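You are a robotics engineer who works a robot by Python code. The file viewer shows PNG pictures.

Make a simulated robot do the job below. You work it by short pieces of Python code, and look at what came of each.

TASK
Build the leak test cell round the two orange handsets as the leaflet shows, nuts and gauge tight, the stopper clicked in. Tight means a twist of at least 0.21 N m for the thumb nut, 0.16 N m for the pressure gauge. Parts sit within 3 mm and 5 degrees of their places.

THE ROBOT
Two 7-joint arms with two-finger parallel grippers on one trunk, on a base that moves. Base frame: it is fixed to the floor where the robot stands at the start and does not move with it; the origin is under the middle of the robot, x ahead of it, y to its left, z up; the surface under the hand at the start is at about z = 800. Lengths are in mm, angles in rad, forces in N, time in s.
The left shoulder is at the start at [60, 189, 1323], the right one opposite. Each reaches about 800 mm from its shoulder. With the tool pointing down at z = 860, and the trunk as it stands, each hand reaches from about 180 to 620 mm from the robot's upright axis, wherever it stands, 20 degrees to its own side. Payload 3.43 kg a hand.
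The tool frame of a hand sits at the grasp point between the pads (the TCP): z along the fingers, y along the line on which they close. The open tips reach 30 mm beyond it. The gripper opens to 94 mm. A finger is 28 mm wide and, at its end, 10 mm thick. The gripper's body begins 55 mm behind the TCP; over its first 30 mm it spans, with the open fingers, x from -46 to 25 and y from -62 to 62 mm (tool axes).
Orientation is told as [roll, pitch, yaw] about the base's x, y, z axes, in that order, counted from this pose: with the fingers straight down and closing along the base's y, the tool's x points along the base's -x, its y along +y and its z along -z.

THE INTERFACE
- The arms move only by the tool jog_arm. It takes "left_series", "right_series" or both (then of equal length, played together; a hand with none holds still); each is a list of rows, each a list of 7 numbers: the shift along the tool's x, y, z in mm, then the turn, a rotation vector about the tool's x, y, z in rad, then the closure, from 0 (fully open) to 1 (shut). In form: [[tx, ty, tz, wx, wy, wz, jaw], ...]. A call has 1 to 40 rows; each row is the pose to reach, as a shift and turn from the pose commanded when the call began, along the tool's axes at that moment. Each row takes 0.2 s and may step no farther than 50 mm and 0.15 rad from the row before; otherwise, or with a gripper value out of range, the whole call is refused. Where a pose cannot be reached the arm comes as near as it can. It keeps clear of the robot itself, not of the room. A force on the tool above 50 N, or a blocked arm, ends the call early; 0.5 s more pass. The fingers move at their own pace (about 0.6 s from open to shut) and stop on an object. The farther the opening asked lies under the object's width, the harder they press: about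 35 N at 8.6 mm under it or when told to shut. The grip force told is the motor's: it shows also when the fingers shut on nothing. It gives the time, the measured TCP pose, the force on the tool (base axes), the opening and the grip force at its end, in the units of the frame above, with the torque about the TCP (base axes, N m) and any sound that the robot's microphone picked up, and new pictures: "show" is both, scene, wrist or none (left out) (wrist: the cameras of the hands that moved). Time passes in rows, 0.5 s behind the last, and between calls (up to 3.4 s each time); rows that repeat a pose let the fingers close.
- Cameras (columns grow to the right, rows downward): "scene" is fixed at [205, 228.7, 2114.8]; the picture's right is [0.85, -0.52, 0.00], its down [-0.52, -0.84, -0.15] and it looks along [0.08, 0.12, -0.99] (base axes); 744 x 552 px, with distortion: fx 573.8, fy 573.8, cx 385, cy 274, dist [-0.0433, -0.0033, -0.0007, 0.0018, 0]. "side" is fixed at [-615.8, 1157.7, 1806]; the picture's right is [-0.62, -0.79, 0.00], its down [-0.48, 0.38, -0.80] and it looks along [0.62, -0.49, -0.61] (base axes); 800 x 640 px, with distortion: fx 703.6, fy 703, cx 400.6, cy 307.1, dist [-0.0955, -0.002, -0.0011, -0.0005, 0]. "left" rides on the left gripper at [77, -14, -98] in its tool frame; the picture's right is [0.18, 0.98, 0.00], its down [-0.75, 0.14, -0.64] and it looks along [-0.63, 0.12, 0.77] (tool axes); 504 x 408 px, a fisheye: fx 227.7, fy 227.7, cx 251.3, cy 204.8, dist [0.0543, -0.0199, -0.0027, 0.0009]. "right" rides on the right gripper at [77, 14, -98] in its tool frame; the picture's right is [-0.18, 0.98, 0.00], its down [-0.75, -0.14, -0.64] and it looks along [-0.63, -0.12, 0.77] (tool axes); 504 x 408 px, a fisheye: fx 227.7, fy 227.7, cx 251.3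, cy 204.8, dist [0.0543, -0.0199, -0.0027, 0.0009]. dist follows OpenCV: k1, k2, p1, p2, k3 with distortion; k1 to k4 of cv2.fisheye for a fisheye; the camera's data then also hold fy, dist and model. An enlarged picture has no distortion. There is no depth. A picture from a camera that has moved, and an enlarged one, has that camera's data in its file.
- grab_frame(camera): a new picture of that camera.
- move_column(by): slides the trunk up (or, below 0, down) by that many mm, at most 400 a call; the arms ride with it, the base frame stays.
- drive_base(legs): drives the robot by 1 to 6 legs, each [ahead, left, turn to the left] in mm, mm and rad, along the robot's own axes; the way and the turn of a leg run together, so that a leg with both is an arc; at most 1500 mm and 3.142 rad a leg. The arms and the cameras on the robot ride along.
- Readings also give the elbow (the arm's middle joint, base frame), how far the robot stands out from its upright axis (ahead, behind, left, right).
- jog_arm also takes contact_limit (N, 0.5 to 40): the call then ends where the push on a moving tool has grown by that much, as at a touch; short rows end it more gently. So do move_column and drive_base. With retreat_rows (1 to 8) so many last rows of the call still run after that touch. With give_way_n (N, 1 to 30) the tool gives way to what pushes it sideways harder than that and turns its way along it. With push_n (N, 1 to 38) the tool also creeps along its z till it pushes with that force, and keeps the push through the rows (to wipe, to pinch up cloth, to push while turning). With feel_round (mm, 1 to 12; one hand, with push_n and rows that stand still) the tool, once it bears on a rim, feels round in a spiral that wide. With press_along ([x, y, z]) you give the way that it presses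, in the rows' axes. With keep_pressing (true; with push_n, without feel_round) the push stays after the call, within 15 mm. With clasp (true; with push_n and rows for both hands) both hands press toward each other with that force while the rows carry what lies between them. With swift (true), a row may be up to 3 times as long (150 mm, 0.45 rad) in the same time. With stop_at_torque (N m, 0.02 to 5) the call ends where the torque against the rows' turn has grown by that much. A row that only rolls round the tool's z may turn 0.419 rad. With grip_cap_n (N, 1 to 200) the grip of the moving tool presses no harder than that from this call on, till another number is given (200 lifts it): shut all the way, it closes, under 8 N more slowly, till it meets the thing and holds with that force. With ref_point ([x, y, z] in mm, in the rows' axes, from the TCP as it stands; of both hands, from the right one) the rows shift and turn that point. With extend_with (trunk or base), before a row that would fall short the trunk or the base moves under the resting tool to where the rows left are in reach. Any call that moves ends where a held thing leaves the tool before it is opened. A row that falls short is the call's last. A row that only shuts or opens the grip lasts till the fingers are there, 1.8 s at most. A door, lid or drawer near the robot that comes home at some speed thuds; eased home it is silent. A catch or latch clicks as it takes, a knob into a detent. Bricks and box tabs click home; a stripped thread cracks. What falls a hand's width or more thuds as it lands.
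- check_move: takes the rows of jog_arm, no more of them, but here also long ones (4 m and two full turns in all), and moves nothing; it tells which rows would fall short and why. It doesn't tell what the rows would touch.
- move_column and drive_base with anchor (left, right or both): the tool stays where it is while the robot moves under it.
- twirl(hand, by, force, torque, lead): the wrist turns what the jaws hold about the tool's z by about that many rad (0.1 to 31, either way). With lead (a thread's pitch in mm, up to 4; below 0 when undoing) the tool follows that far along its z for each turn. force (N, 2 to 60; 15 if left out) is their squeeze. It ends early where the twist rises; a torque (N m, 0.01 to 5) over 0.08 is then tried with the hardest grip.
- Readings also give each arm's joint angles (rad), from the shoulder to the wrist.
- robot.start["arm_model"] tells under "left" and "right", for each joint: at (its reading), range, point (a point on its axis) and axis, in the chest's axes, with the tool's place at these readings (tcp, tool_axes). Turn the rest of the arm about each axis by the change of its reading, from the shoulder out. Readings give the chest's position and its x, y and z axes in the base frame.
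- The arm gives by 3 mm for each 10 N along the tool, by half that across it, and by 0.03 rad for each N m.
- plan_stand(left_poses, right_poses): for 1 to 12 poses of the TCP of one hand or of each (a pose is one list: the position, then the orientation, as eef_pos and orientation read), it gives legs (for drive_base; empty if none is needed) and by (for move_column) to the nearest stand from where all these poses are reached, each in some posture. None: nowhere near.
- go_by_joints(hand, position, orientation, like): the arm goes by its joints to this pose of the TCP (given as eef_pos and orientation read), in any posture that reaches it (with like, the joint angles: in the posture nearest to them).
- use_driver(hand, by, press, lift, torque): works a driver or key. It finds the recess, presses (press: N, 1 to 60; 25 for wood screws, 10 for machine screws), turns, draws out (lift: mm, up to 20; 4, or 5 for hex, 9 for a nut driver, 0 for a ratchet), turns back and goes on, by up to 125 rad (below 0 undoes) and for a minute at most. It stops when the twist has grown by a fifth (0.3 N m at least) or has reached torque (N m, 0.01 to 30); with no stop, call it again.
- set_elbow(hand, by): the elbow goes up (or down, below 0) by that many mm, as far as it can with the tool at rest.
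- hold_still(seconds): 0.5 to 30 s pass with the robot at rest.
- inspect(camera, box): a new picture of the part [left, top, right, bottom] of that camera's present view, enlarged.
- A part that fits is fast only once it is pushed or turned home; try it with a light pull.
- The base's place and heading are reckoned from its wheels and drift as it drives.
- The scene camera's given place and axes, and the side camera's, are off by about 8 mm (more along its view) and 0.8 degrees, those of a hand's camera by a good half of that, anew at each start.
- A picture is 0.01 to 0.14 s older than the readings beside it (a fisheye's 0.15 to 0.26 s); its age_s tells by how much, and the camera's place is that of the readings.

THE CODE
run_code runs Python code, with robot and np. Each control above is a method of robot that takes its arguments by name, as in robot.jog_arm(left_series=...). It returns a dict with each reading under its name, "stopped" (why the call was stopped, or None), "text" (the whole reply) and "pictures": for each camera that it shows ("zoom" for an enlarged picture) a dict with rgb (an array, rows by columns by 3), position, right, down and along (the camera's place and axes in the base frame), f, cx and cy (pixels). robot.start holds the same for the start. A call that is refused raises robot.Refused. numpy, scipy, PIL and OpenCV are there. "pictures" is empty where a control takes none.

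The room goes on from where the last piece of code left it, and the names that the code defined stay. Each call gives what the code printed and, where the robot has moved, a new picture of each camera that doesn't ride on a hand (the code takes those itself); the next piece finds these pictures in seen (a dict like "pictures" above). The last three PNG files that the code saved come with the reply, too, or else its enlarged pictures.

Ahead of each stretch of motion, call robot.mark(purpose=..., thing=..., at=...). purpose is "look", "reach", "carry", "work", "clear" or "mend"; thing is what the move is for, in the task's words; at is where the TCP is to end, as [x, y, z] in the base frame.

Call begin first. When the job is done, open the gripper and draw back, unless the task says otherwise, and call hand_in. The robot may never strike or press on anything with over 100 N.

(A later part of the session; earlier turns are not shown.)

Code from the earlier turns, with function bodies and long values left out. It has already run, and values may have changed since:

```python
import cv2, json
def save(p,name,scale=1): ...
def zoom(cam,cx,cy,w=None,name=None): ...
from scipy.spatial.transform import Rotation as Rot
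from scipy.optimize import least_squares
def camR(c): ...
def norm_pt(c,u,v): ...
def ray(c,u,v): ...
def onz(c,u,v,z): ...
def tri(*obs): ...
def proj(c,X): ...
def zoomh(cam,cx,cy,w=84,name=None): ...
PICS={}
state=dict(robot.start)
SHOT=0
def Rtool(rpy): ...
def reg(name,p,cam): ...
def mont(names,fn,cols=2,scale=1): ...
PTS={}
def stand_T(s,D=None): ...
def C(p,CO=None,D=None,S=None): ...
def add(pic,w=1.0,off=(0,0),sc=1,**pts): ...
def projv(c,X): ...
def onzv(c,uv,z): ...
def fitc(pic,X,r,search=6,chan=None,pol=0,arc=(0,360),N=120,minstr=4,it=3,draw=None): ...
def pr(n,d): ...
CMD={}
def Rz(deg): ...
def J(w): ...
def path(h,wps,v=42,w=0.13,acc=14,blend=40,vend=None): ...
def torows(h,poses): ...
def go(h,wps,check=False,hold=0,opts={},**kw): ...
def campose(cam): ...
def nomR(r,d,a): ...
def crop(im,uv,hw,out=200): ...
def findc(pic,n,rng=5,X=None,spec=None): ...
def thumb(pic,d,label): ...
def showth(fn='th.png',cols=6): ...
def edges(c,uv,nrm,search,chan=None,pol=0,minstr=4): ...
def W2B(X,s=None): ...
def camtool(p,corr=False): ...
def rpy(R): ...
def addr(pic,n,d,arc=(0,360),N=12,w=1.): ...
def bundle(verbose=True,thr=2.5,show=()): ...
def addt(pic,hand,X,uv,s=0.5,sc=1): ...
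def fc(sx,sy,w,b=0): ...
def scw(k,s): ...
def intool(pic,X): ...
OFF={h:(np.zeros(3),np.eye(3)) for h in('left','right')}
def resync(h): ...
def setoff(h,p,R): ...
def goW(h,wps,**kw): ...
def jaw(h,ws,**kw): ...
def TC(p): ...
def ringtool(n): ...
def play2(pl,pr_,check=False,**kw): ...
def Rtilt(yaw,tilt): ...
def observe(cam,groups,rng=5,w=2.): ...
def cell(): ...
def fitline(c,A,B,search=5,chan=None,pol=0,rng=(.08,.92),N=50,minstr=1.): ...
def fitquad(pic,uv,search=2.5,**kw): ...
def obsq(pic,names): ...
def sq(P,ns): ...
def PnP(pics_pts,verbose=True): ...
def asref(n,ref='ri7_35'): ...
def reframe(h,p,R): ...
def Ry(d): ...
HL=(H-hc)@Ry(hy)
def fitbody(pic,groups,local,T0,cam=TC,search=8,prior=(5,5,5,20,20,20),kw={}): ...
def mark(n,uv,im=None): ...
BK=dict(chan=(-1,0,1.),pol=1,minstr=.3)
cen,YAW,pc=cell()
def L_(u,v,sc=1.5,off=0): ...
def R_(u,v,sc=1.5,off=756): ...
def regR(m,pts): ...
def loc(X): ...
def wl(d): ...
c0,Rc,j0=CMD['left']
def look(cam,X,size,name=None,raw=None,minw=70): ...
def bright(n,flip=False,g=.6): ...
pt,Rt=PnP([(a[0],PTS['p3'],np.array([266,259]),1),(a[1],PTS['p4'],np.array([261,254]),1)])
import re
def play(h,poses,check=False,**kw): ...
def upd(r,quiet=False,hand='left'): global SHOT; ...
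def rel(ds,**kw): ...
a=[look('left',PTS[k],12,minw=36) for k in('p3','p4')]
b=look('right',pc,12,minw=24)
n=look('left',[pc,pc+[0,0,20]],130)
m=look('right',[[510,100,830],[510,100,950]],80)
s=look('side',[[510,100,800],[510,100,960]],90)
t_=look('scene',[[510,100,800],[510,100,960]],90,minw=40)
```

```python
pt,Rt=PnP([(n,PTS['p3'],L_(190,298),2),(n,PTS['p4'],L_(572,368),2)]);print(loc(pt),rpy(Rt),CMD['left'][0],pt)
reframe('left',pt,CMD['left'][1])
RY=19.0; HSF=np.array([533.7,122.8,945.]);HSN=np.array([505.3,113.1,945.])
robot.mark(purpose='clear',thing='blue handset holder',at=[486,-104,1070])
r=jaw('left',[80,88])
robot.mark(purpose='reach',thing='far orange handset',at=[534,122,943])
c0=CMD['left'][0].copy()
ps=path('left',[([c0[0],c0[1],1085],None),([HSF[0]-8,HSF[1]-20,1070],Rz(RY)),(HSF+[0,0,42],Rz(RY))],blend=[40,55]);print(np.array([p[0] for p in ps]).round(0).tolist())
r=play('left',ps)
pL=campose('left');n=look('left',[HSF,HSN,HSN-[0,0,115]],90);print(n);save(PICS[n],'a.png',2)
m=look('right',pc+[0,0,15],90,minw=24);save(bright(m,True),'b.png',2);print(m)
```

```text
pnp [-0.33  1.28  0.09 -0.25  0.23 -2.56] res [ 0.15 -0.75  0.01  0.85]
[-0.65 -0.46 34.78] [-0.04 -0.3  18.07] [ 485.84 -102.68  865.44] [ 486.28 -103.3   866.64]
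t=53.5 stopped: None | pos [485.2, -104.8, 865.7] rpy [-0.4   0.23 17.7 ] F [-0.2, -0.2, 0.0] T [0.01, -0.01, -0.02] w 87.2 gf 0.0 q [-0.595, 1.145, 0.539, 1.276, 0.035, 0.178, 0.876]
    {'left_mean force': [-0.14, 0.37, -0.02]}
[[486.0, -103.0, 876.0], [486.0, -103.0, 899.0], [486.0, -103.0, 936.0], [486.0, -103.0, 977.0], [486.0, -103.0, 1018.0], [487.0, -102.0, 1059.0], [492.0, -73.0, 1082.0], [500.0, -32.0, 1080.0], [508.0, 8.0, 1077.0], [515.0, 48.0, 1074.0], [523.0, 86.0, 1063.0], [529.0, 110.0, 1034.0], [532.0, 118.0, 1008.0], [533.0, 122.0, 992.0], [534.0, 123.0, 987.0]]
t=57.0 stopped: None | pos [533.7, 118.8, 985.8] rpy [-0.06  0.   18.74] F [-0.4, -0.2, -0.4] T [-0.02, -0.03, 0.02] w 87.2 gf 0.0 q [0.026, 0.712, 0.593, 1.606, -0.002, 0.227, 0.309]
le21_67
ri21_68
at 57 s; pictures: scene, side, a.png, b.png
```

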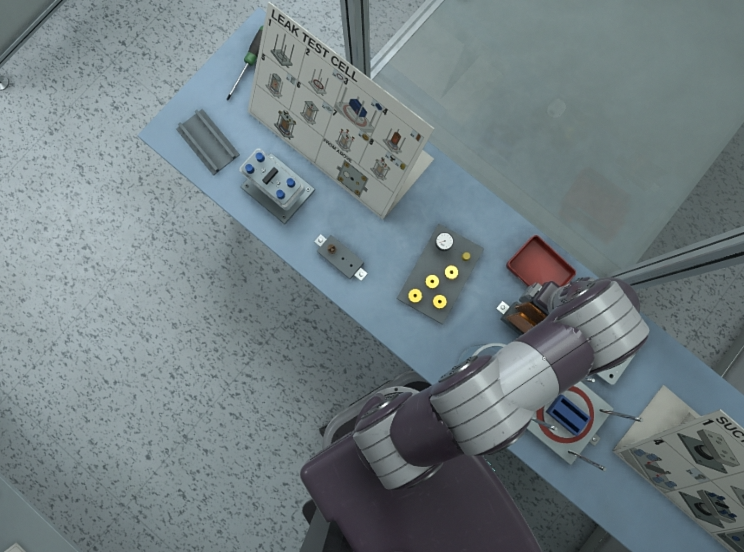

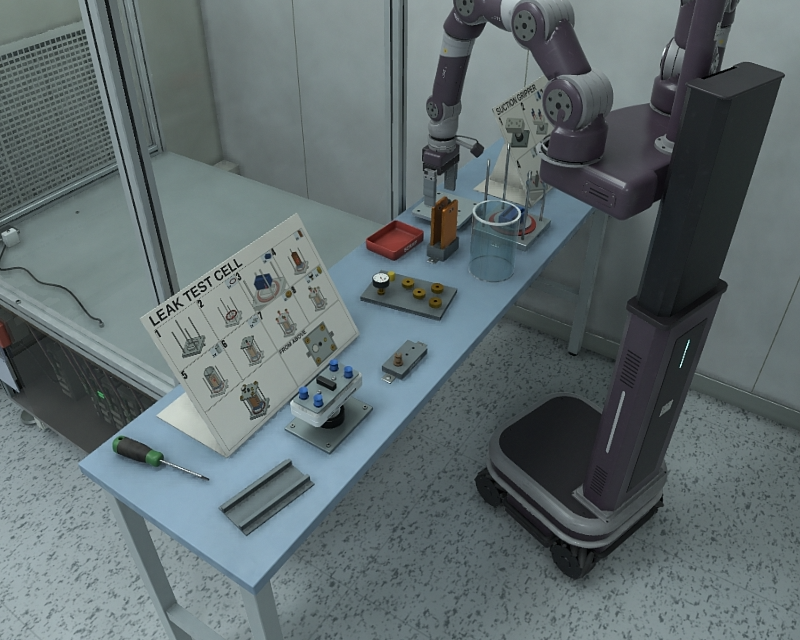

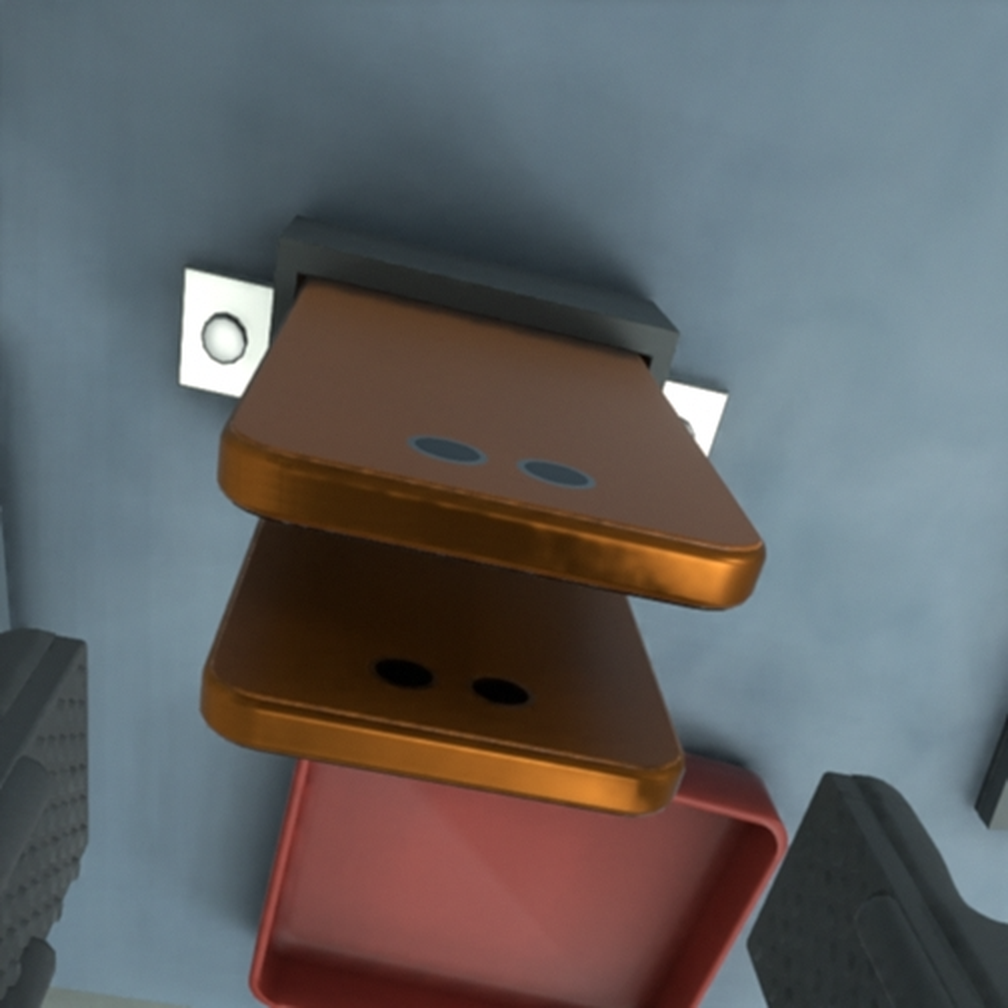

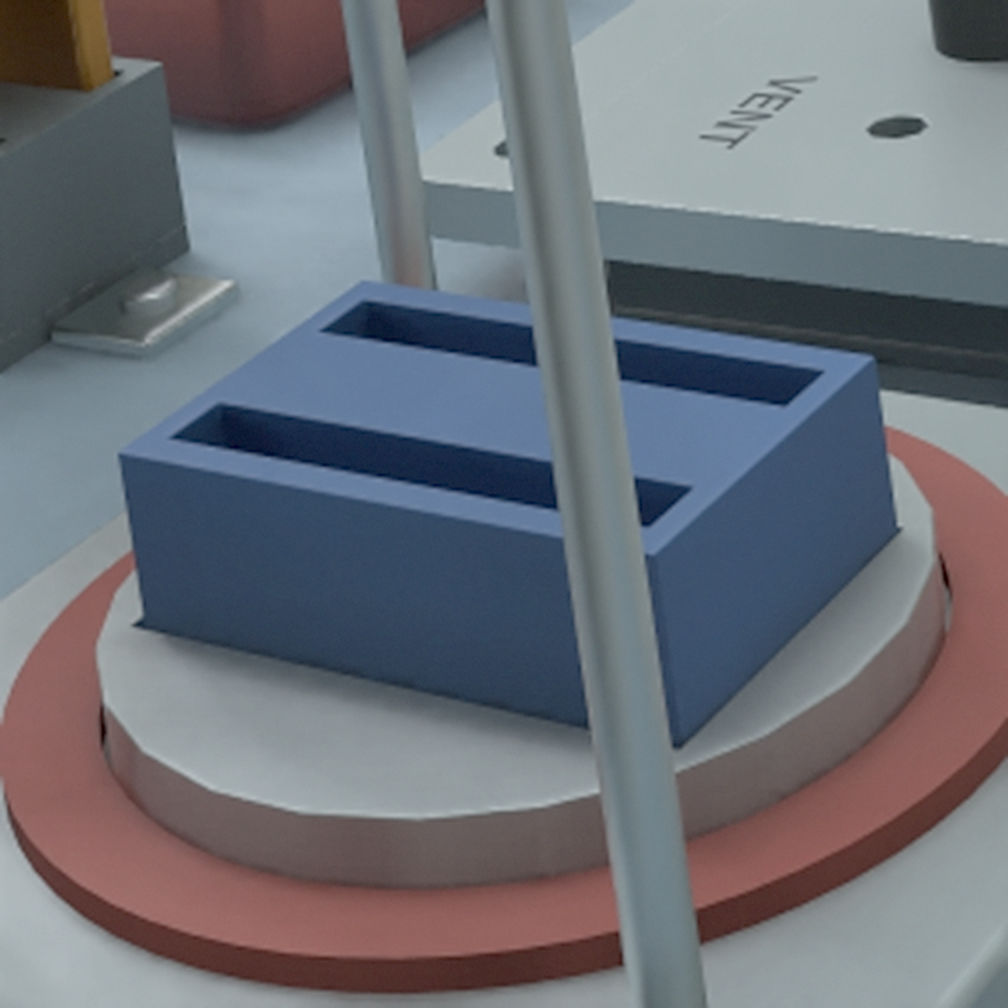

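```python
add(n,sc=2,nl=(556,473),nr=(448,449),fl=(500,691),fr=(404,673),rk1=(680,333),rk4=(278,236))
add('s7',nl=(361,304),nr=(413,347),fl=(447,196),fr=(499,239));add('sc19_66',.6,rk1=(75,183),rk4=(361,416),nl=(325,234),nr=(380,280),fl=(419,119),fr=(474,164))
add('d7',nl=(218.5,181),nr=(236,166),fl=(157.5,160),fr=(174.5,146.5));add('d8',.7,rk1=(405,525),rk4=(541,401),nl=(460,174),nr=(486,152))
bundle(False,show=['nl','nr','fl','fr','rk1','rk4'])
setoff('left',*camtool(n,True))
def onplane(c,uv,p0,nrm):
    o,d=ray(c,*uv);return o+d*((p0-o)@nrm)/(d@nrm)
# top edges of the far handset, on trial heights
for z in(944,946):
    print(z,[((onz(C(n),*L_(u,v,2),z)-HSF)@Ry(RY))[:2] for u,v in[(260,703),(620,768),(260,750),(620,813)]])
    print(z,[((onz(C('sc19_66'),u,v-640,z)-HSF)@Ry(RY))[:2] for u,v in[(365,686),(575,857),(383,658),(598,831)]])
print([((onplane(C(n),L_(u,v,2),HSF-Ry(RY)[:,0]*3.3,Ry(RY)[:,0])-HSF)@Ry(RY)) for u,v in[(260,522),(209,660),(629,600),(676,742)]])
# holder as it now sits
cR=regR(m,[(PTS['p4'],R_(131,625,2,0)),(PTS['p2'],R_(903,530,2,0)),(PTS['p3'],R_(680,748,2,0))])
for k,uv in enumerate([(119,456),(361,281),(876,357),(656,555)]): print(loc(onz(cR,*R_(*uv,2,0),853.5))-HL[k])
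s=look('scene',pc+[0,0,22],90,minw=40);hp,hR,uv=fitbody(s,None,[HL[4:8],HL[8:]],(pc+[0,0,21.8],Ry(YAW)),cam=C,search=5,prior=(5,5,.05,1,1,50),kw=BK);print(loc(hp))
```

```text
rms px 0.46 dia {'ring': np.float64(127.9), 'ring|in': np.float64(103.42), 'tube': np.float64(114.37)}
left [-2.09  0.42  7.03  8.41  8.64 -0.49] +- [0.09 0.25 0.5  0.99 0.7  0.54] stand [ 0.87  1.33 -0.02  0.09 -0.06  6.92]
nl [498.7  118.84 930.33] +- [0.63 0.61 0.65]
nr [502.86 105.58 930.87] +- [0.64 0.62 0.67]
fl [526.87 128.14 930.97] +- [0.65 0.63 0.73]
fr [531.17 114.92 931.05] +- [0.66 0.63 0.74]
rk1 [483.61 147.09 833.1 ] +- [0.67 0.64 0.75]
rk4 [507.85  73.53 834.15] +- [0.7  0.68 0.82]
true [533.47 123.31 986.72] [-0.02 -0.11 19.11] off [-0.23  0.51 -0.28] [ 0.29 -1.96  1.92]
944 [array([ -3.24, -25.  ]), array([-2.92, 23.65]), array([  3.55, -24.39]), array([ 3.87, 25.69])]
944 [array([-2.84, 25.89]), array([ -3.52, -26.24]), array([ 3.79, 26.47]), array([  3.4 , -26.69])]
946 [array([ -4.25, -24.86]), array([-3.94, 23.08]), array([  2.43, -24.25]), array([ 2.75, 25.09])]
946 [array([-3.31, 26.2 ]), array([ -3.99, -25.84]), array([ 3.31, 26.78]), array([  2.92, -26.29])]
[array([ -3.3 , -33.01, -68.19]), array([ -3.3 , -33.06, -10.7 ]), array([ -3.3 ,  33.69, -65.02]), array([ -3.3 ,  33.21, -11.11])]
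regR [-0.7   0.06  0.39  0.32 -0.65  0.59] [ 0.05 -0.28 -0.72  0.87  0.71 -0.49]
[-0.5  -0.74 21.66]
[ 0.3   0.41 21.66]
[ 0.62 -0.   21.65]
[ 0.38 -0.44 21.65]
sc21_69 inl [50, 50, 50, 50] moved [3.89 3.32 3.69 3.99]
sc21_69 inl [50, 50, 50, 50] moved [0.02 0.02 0.04 0.03]
sc21_69 inl [50, 50, 50, 50] moved [3.61 2.91 3.78 3.46]
sc21_69 inl [50, 50, 50, 50] moved [0.01 0.02 0.04 0.02]
fit [ 0.33 -0.65  0.   -0.27 -0.04  1.19] rms px 0.25
[ 0.11 -0.72 21.8 ]
at 57 s; pictures: 201_zoom.png
```

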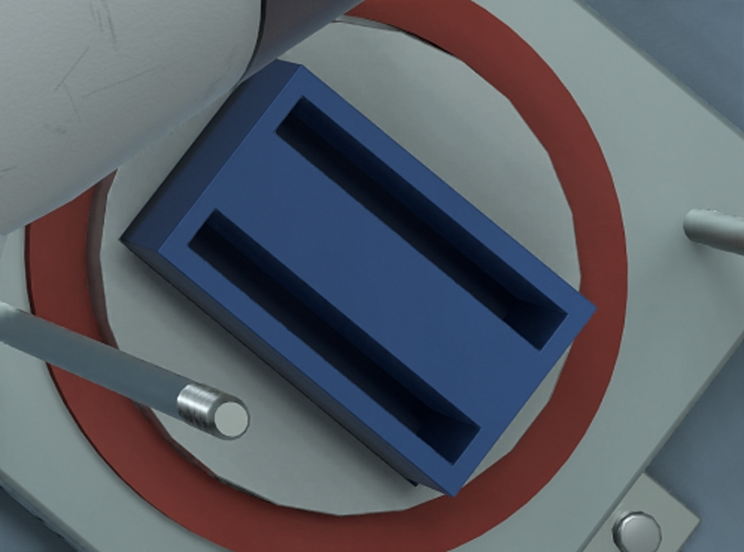

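```python
HOLD=pc+wl([.15,-.5,21.7])
r=goW('left',[(HSF+[.2,.1,-3],None)],v=15,acc=9,opts=dict(contact_limit=4))
n=look('left',[HSF,HSN],90);save(PICS[n],'a.png',2)
c=TC(n);print(projv(c,[[3.8,0,-2]]),PICS[n]['rgb'][tuple(projv(c,[[0,0,-2]])[0][::-1].round().astype(int))])
if not r['stopped']: r=jaw('left',[78,70,61,61,61])
n=look('left',[HSF,HSN],90);save(PICS[n],'a.png',2)
```

```text
t=59.3 stopped: None | pos [533.7, 121.6, 941.4] rpy [-0.06  0.   18.74] F [0.8, -0.2, -0.5] T [0.03, 0.0, -0.03] w 87.2 gf 0.0 q [0.03, 0.85, 0.611, 1.508, -0.003, 0.169, 0.307]
[[219.86 380.34]] [78 46 12]
t=60.9 stopped: None | pos [535.8, 122.9, 940.8] rpy [-0.06 -0.11 18.74] F [-0.3, 0.3, -0.5] T [0.06, 0.06, 0.01] w 67.8 gf 28.2 q [0.03, 0.846, 0.611, 1.51, 0.0, 0.169, 0.304]
    {'left_mean force': [-0.01, 0.12, -0.15]}
at 61 s; pictures: scene, side, a.png
```

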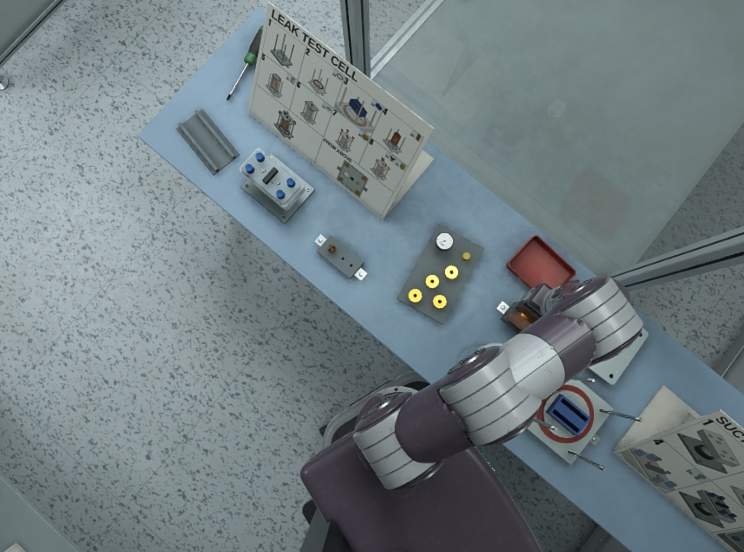

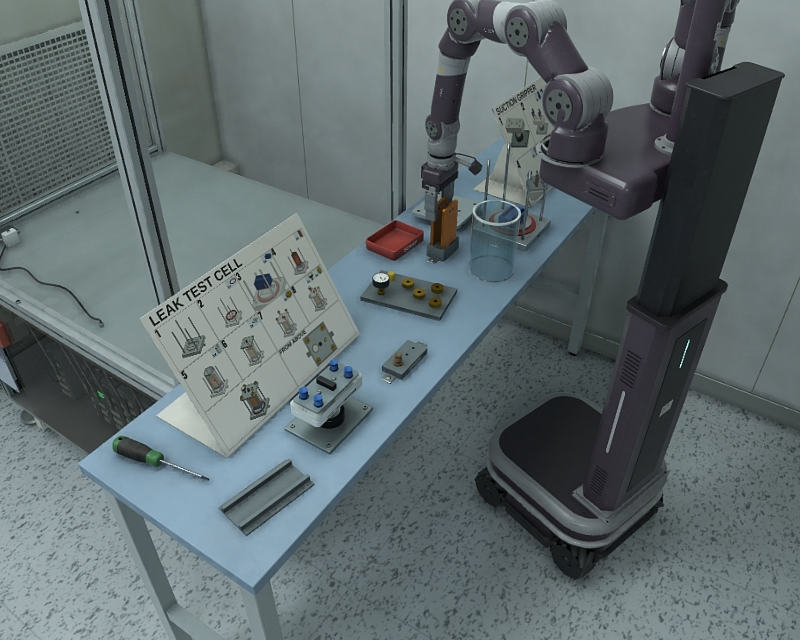

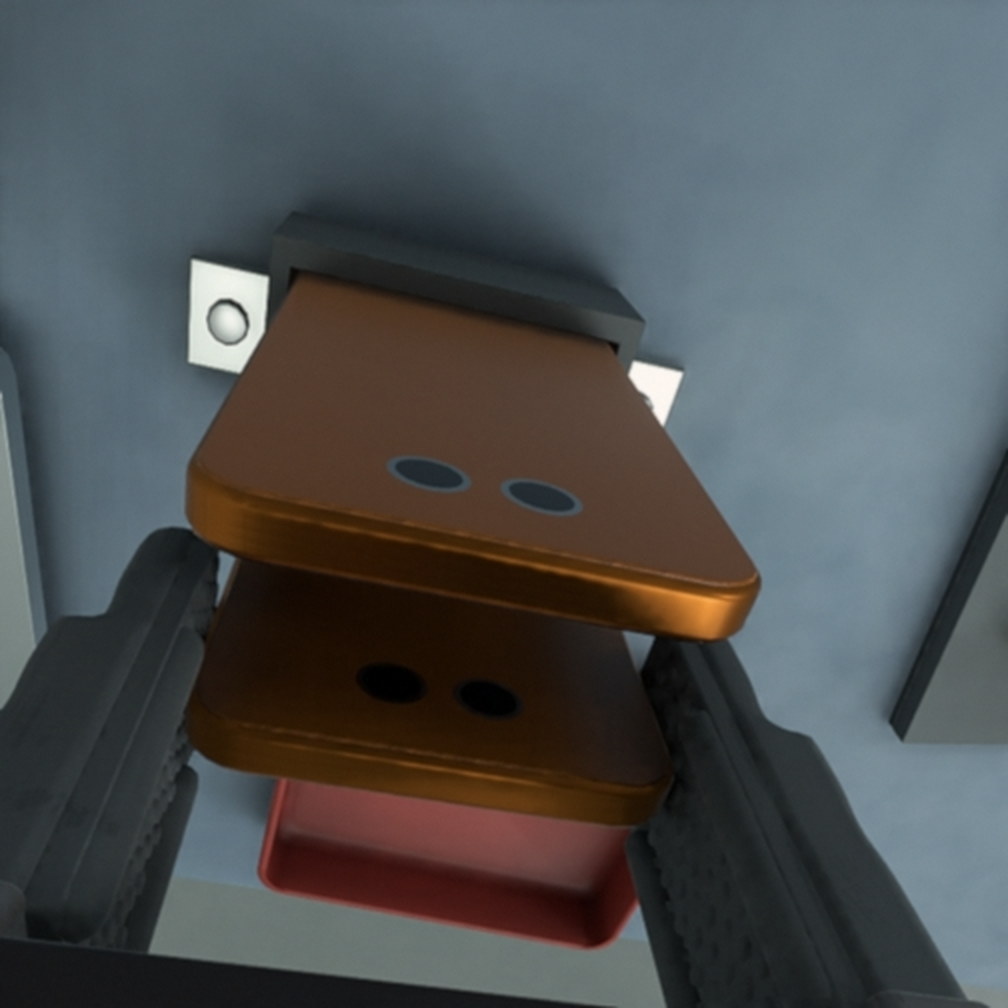

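```python
SF=HOLD+wl([14.96,0,0]);SN=HOLD+wl([-14.96,0,0])
robot.mark(purpose='carry',thing='far orange handset',at=[float(SF[0]),float(SF[1]),962])
c0=CMD['left'][0].copy();dp=np.array([0.,0,-.5])
ps=path('left',[([c0[0],c0[1],1185],None),([SF[0],SF[1],1185],Rz(YAW+.1)),([SF[0],SF[1],998],Rz(YAW+.1))],blend=[80,60],acc=11);print(np.array([loc(p[0]) for p in ps]).round(0).tolist())
r=play('left',ps)
def slotlook(S):
    a=[look('left',S+wl([0,v,4]),12,minw=36) for v in(-26,26)];b=[look('right',S+wl([0,0,6]),12,minw=24)]
    mont([bright(x) for x in a]+[bright(x,True) for x in b],'a.png',3);print(a,b);return a,b
a,b=slotlook(SF)
n=look('left',[SF,SF+[0,0,140]],80);save(PICS[n],'b.png',2)
```

```text
[[116.0, 199.0, 118.0], [116.0, 199.0, 136.0], [116.0, 199.0, 164.0], [116.0, 199.0, 203.0], [116.0, 199.0, 243.0], [115.0, 199.0, 284.0], [110.0, 189.0, 322.0], [97.0, 162.0, 347.0], [79.0, 126.0, 353.0], [61.0, 90.0, 353.0], [43.0, 55.0, 353.0], [25.0, 20.0, 344.0], [16.0, 1.0, 312.0], [15.0, -0.0, 271.0], [15.0, -0.0, 234.0], [15.0, -0.0, 204.0], [15.0, -0.0, 183.0], [15.0, -0.0, 170.0], [15.0, -0.0, 166.0]]
t=65.1 stopped: None | pos [499.2, -99.7, 998.3] rpy [ 0.   -0.11 17.7 ] F [0.3, -0.4, -2.1] T [-0.01, 0.04, -0.02] w 67.8 gf 27.7 q [-0.571, 0.735, 0.55, 1.524, -0.003, 0.33, 0.892]
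['le24_72', 'le24_73'] ['ri24_74']
at 65 s; pictures: scene, side, a.png, b.png
```

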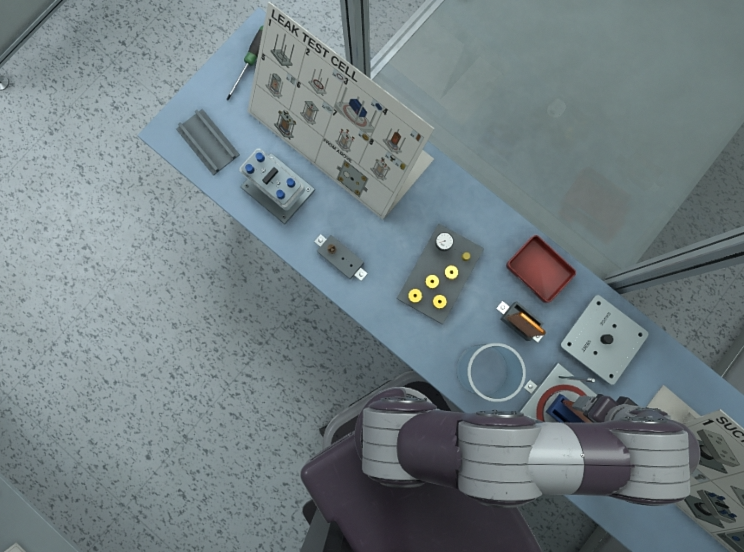

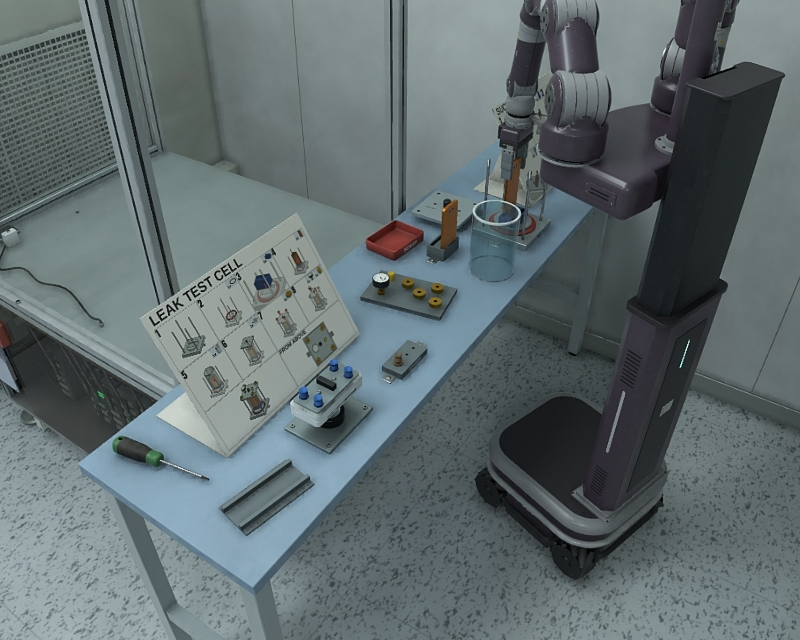

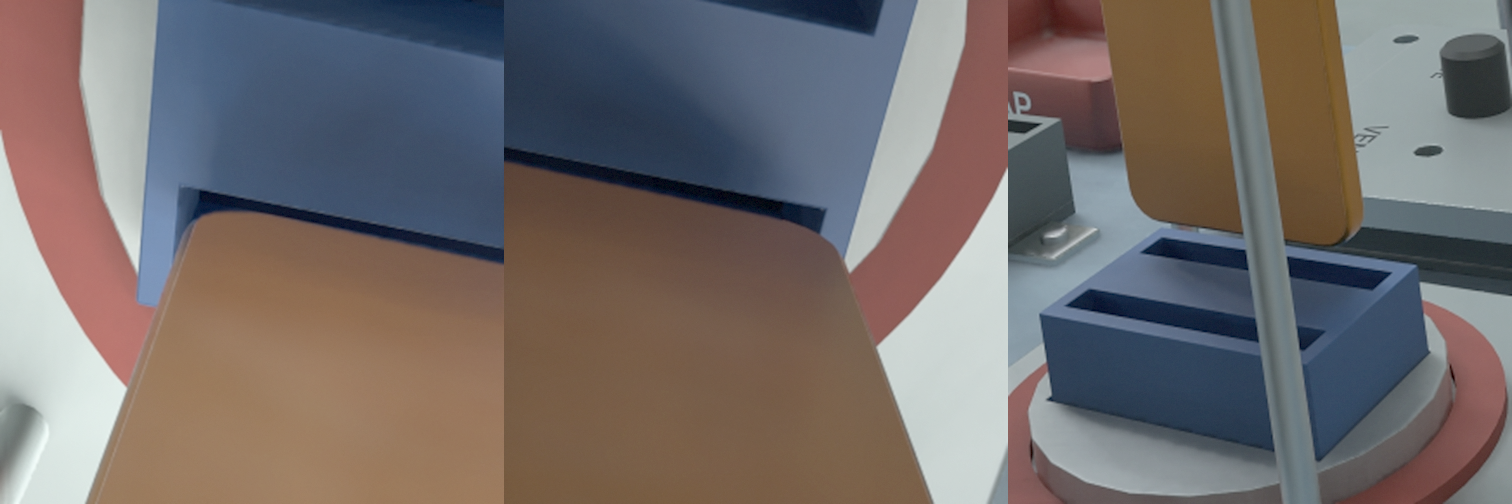

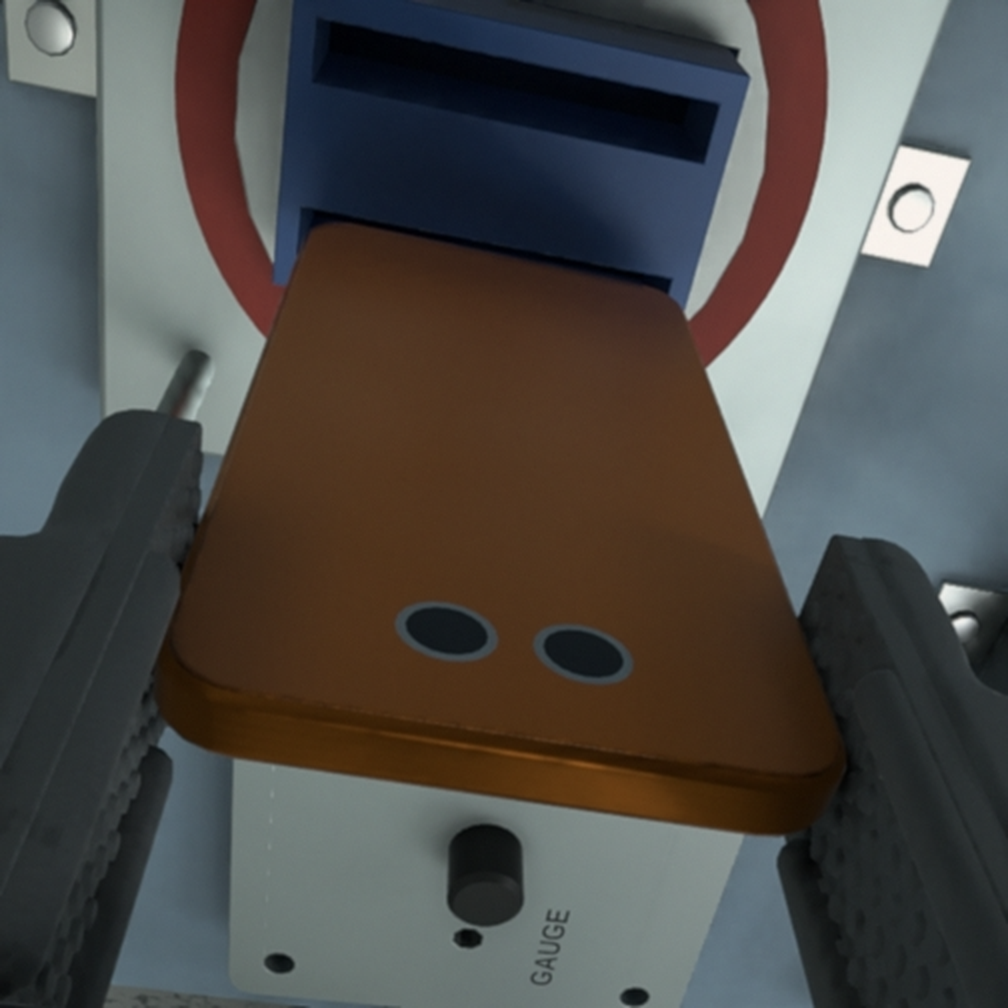

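```python
HW=HOLD+HL@Ry(YAW).T
def hsfit(S,views,x0,search=10):
    W2,T2,rho=33.95-1,3.9-1,1.
    E={'bf':((-T2,-22,rho),(-T2,22,rho)),'fl':((-T2,W2,12),(-T2,W2,55)),'fr':((-T2,-W2,12),(-T2,-W2,55)),'br':((T2,-W2,12),(T2,-W2,55))}
    def pose(x): return S+wl(x[:3]),Ry(YAW)@Rot.from_rotvec(x[3:]*1e-3).as_matrix()
    x=np.r_[x0,0,0,0].astype(float)
    for it in range(2):
        p,R=pose(x);obs=[];ims=[]
        for c,names in views:
            im=bright(c['rgb']).copy()
            for k in names:
                A,B=np.array(E[k]);X=p+np.linspace(A,B,40)@R.T;uv=projv(c,X);t=uv[-1]-uv[0];t/=np.linalg.norm(t);nn=np.array([t[1],-t[0]])
                nn*=np.sign((uv[20]-projv(c,p+R@[0,0,33])[0])@nn); uv=uv+nn*rho*c['f']/np.linalg.norm(X[20]-c['position'])
                e,ok=edges(c,uv,np.tile(nn,(40,1)),search if it==0 else 4,(1,0,-1),-1,2.5)
                for q in e[ok]: obs.append((*ray(c,*q),A,B)); cv2.circle(im,tuple(int(round(v)) for v in q),1,(0,255,0),-1)
            ims.append(im)
        O,Dd,A_,B_=[np.array(v) for v in zip(*obs)]
        def f(x):
            p,R=pose(x);A=p+A_@R.T;t=(B_-A_)@R.T;nn=np.cross(t,Dd);nn/=np.linalg.norm(nn,axis=1)[:,None];nn*=np.sign(((A-(p+R@[0,0,33]))*nn).sum(1))[:,None]
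            return np.r_[(((O-A)*nn).sum(1)-rho)/.15,x[3:]/[3,3,10]]
        s=least_squares(f,x,loss='soft_l1');x=s.x
    print('handset bottom (u,v,z, tilts mrad)',x,'mad',np.median(abs(s.fun))*.15);mont(ims,'a.png',3);return x
def quadpts(c,idx,search=10):
    PICS['_t']=c;q=fitquad('_t',projv(c,HW[idx]),search,**BK);return list(zip(HW[idx],fitquad('_t',q,2.5,**BK)))
pt,Rt=PnP([(a[0],HW[11],np.array([180,184]),1),(a[1],HW[8],np.array([324,208]),1),(a[1],HW[5],np.array([372,35]),1),(n,HW[7],L_(317,17,2),1),(n,HW[4],L_(720,103,2),1),(n,HW[6],L_(312,82,2),1)]);print(loc(pt),rpy(Rt))
cR=regR(b[0],[(HW[k],R_(*uv,1,0)) for k,uv in enumerate([(31,315),(152,227),(409,265),(299,364)])])
x=hsfit(SF,[(C(a[0]),['bf','fr']),(C(a[1]),['bf','fl']),(cR,['bf','fl','br'])],[0,0,7])
```

```text
pnp [ 0.97  1.64  0.23  0.05  0.19 -0.85] res [ 0.27  0.01 -0.16  1.09 -0.47 -0.85  0.33 -0.21  1.09  0.35  0.03 -0.23]
[ 14.19   1.19 166.5 ] [ 0.06 -0.17 18.1 ]
regR [-0.3   0.5   0.12  0.99  1.55 -1.43] [ 0.41  1.33 -1.01 -0.71 -0.29 -0.39  0.81 -0.25]
handset bottom (u,v,z, tilts mrad) [-1.21  1.36  9.55  2.81  3.38 -3.57] mad 0.04421976199835998
at 65 s; pictures: a.png
```

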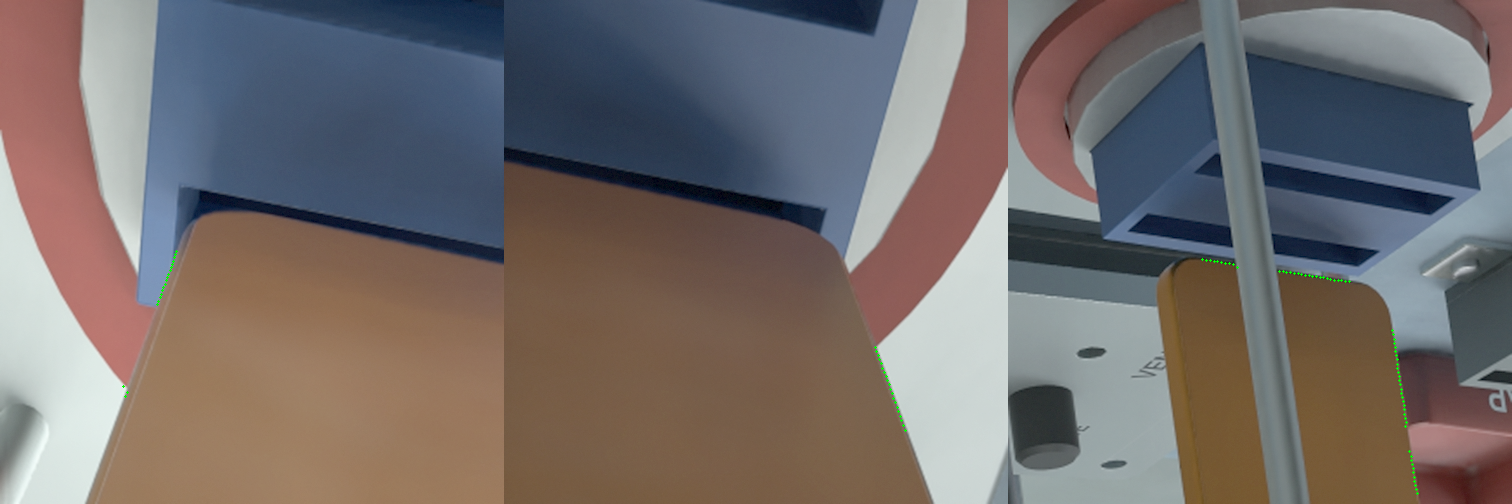

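```python
def hsfit(S,views,x0,search=(3,1.5,.8)):
    W2,T2,rho=33.95-1,3.9-1,1.
    E={'bf':((-T2,-22,rho),(-T2,22,rho)),'fl':((-T2,W2,12),(-T2,W2,55)),'fr':((-T2,-W2,12),(-T2,-W2,55)),'br':((T2,-W2,12),(T2,-W2,55))}
    def pose(x): return S+wl(x[:3]),Ry(YAW)@Rot.from_rotvec(x[3:6]*1e-3).as_matrix()
    x=np.r_[x0,0,0,0,0].astype(float)
    for it in range(3):
        p,R=pose(x);obs=[];ims=[];tag=[]
        for ci,(c,names) in enumerate(views):
            im=bright(c['rgb']).copy();cb=dict(c);cb['rgb']=im.copy()
            for k in names:
                A,B=np.array(E[k]);X=p+np.linspace(A,B,40)@R.T;uv=projv(c,X);t=uv[-1]-uv[0];t/=np.linalg.norm(t);nn=np.array([t[1],-t[0]]);pm=c['f']/np.linalg.norm(X[20]-c['position'])
                nn*=np.sign((uv[20]-projv(c,p+R@[0,0,33])[0])@nn); uv=uv+nn*rho*pm
                e,ok=edges(cb,uv,np.tile(nn,(40,1)),search[it]*pm,(.3,.7,-1),-1,1.5)
                for q in e[ok]: obs.append((*ray(c,*q),A,B));tag.append('%d%s'%(ci,k)); cv2.circle(im,tuple(int(round(v)) for v in q),1,(0,255,0),-1)
            ims.append(im)
        O,Dd,A_,B_=[np.array(v) for v in zip(*obs)];tag=np.array(tag);side=np.array([not t.endswith('bf') for t in tag])
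        def f(x):
            p,R=pose(x);A=p+(A_+np.outer(side*np.sign(A_[:,1]),[0,x[6],0]))@R.T;t=(B_-A_)@R.T;nn=np.cross(t,Dd);nn/=np.linalg.norm(nn,axis=1)[:,None];nn*=np.sign(((A-(p+R@[0,0,33]))*nn).sum(1))[:,None]
            return np.r_[(((O-A)*nn).sum(1)-rho)/.15,x[3:]/[1,1,5,.1]]
        s=least_squares(f,x,loss='soft_l1');x=s.x
    print('handset bottom (u,v,z, tilts mrad, dW)',x,{str(t):(int((tag==t).sum()),round(float(np.median(s.fun[:-4][tag==t])*.15),2)) for t in np.unique(tag)});mont(ims,'a.png',3);return x
x=hsfit(SF,[(C(a[0]),['bf','fr']),(C(a[1]),['bf','fl']),(cR,['bf','fl','br'])],[-1,1.3,9])
```

```text
handset bottom (u,v,z, tilts mrad, dW) [ -2.43   1.09  10.22  -0.34  -1.   -17.76  -0.71] {'0bf': (22, -0.07), '0fr': (22, 0.03), '1bf': (26, 0.0), '1fl': (25, 0.01), '2bf': (30, 0.01), '2br': (38, -0.03), '2fl': (38, -0.01)}
at 65 s; pictures: a.png
```

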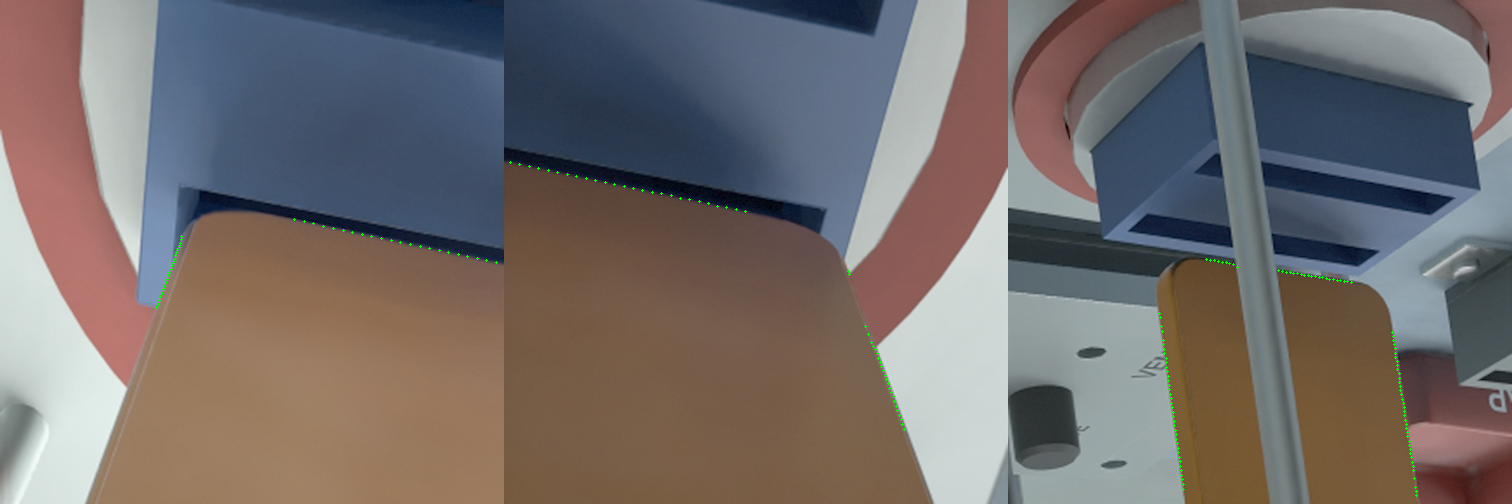

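```python
def relr(d,rv=(0,0,0),n=3,**kw):
    c0,Rc,j0=CMD['left'];fr={1:[1],2:[.55,1],3:[.35,.78,1],4:[.2,.55,.85,1]}[n]
    return play('left',[(c0+wl(d)*f,Rot.from_rotvec(wl(rv)*1e-3*f).as_matrix()@Rc,j0) for f in fr],**kw)
def hsmeasure(S,x0,idx=[4,5,6,7]):
    a=[look('left',S+wl([0,v,4]),12,minw=36) for v in(-26,26)];n=look('left',HOLD,84);b=look('right',S+wl([0,0,6]),12,minw=24)
    pts=quadpts(C(n),idx,14);pt,Rt=PnP([(n,X,uv,2) for X,uv in pts]);print('tool',loc(pt),rpy(Rt))
    c=regR(b,[(HW[0],projv(dict(cRlast,f=PICS[b]['f'],cx=PICS[b]['cx'],cy=PICS[b]['cy']),HW[0])[0])])
    cR=regR(b,quadpts(c,idx,5))
    return hsfit(S,[(C(a[0]),['bf','fr']),(C(a[1]),['bf','fl']),(cR,['bf','fl','br'])],x0),pt,Rt
cRlast=cR
r=relr((2.3,-1.1,-8),(0,0,14))
x,pt,Rt=hsmeasure(SF,[0,0,2])
```

```text
t=66.0 stopped: None | pos [502.7, -100.6, 990.4] rpy [-0.06 -0.29 18.91] F [-0.2, -0.3, -1.3] T [-0.01, 0.05, -0.01] w 67.8 gf 27.7 q [-0.567, 0.764, 0.55, 1.503, -0.005, 0.319, 0.906]
_t inl [50, 48, 50, 50] moved [2.54 3.24 4.76 4.24]
_t inl [50, 49, 50, 50] moved [0.08 0.08 0.07 0.02]
pnp [ 0.21 -0.77  1.06  0.42  0.12 -1.85] res [ 0.61  0.1  -0.64  0.63 -0.53 -0.37  0.57 -0.28]
tool [ 16.73  -0.46 158.83] [-0.02 -0.28 19.16]
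regR [-0.07  0.11  0.16  0.3  -0.06  0.18] [0.02 0.02]
_t inl [50, 37, 50, 46] moved [0.79 1.13 1.14 0.56]
_t inl [50, 38, 50, 46] moved [0.03 0.08 0.15 0.02]
regR [-0.02  0.03  0.26 -0.45 -0.52  0.58] [-0.23 -0.03  0.43 -0.61 -0.72  0.87  0.53 -0.24]
handset bottom (u,v,z, tilts mrad, dW) [ 0.54 -0.76  2.   -5.75 -1.08 -1.17 -0.64] {'0bf': (21, -0.1), '0fr': (40, 0.07), '1bf': (24, 0.01), '1fl': (29, -0.02), '2bf': (30, 0.02), '2br': (40, -0.04), '2fl': (40, 0.02)}
at 66 s; pictures: scene, side, a.png
```

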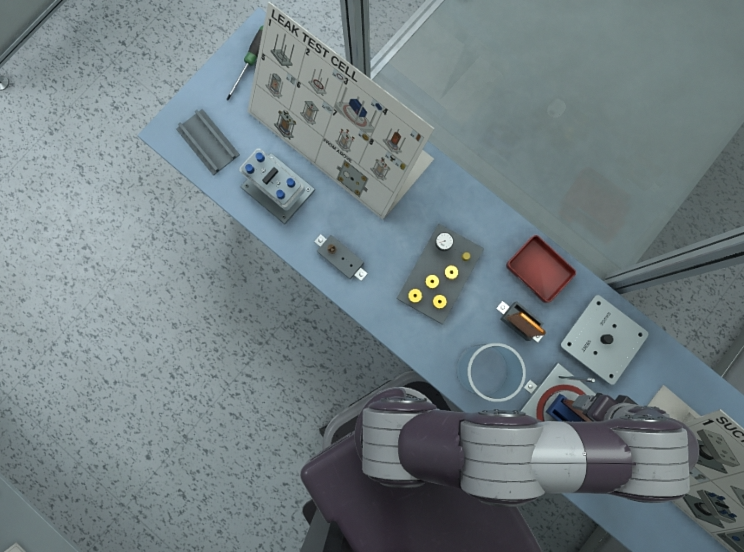

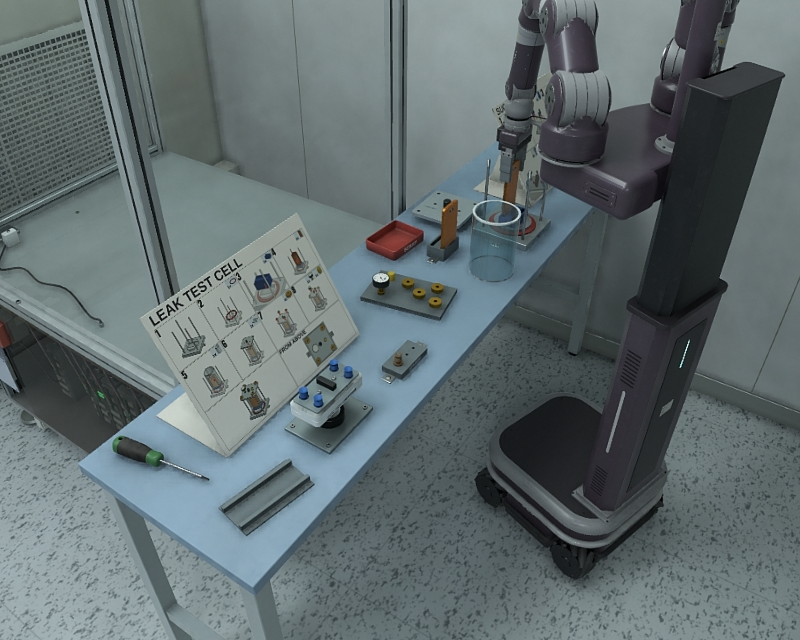

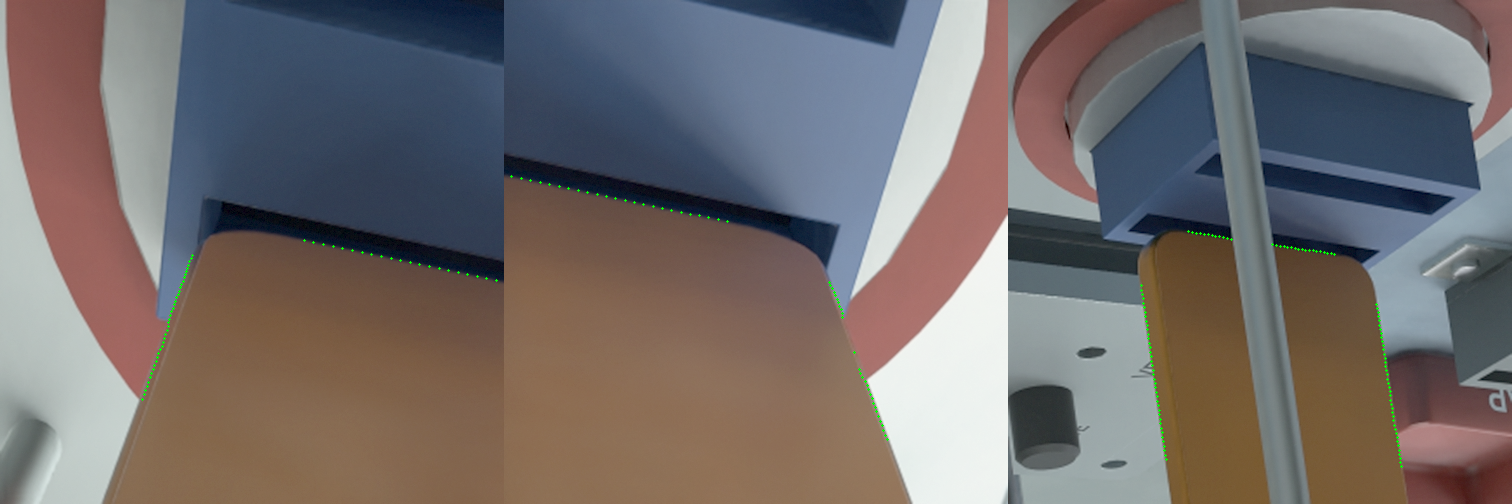

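```python
r=rel([(-.45,.55,-.6),(-.45,.55,-2),(-.45,.55,-4),(-.5,.55,-7)]+[(-.7,.5,-z) for z in(11,15.5,20,24.5,28,30.5,32,33.2,34.2,35)],contact_limit=5)
n=look('left',HOLD,84);m=look('right',[pc,pc+[0,0,130]],100);mont([n,bright(m,True)],'a.png',2,1.5)
```

```text
t=68.7 stopped: stopped in row 11 (left hand): the force on the tool changed by as much as was asked; the commanded pose now lies on the row's line, as far along as the tool got | pos [501.0, -99.6, 962.5] rpy [-0.06 -0.17 18.91] F [-0.3, -0.1, 0.6] T [0.01, 0.02, 0.02] w 67.8 gf 27.5 q [-0.569, 0.843, 0.56, 1.449, -0.005, 0.284, 0.908]
at 69 s; pictures: scene, side, a.png
```

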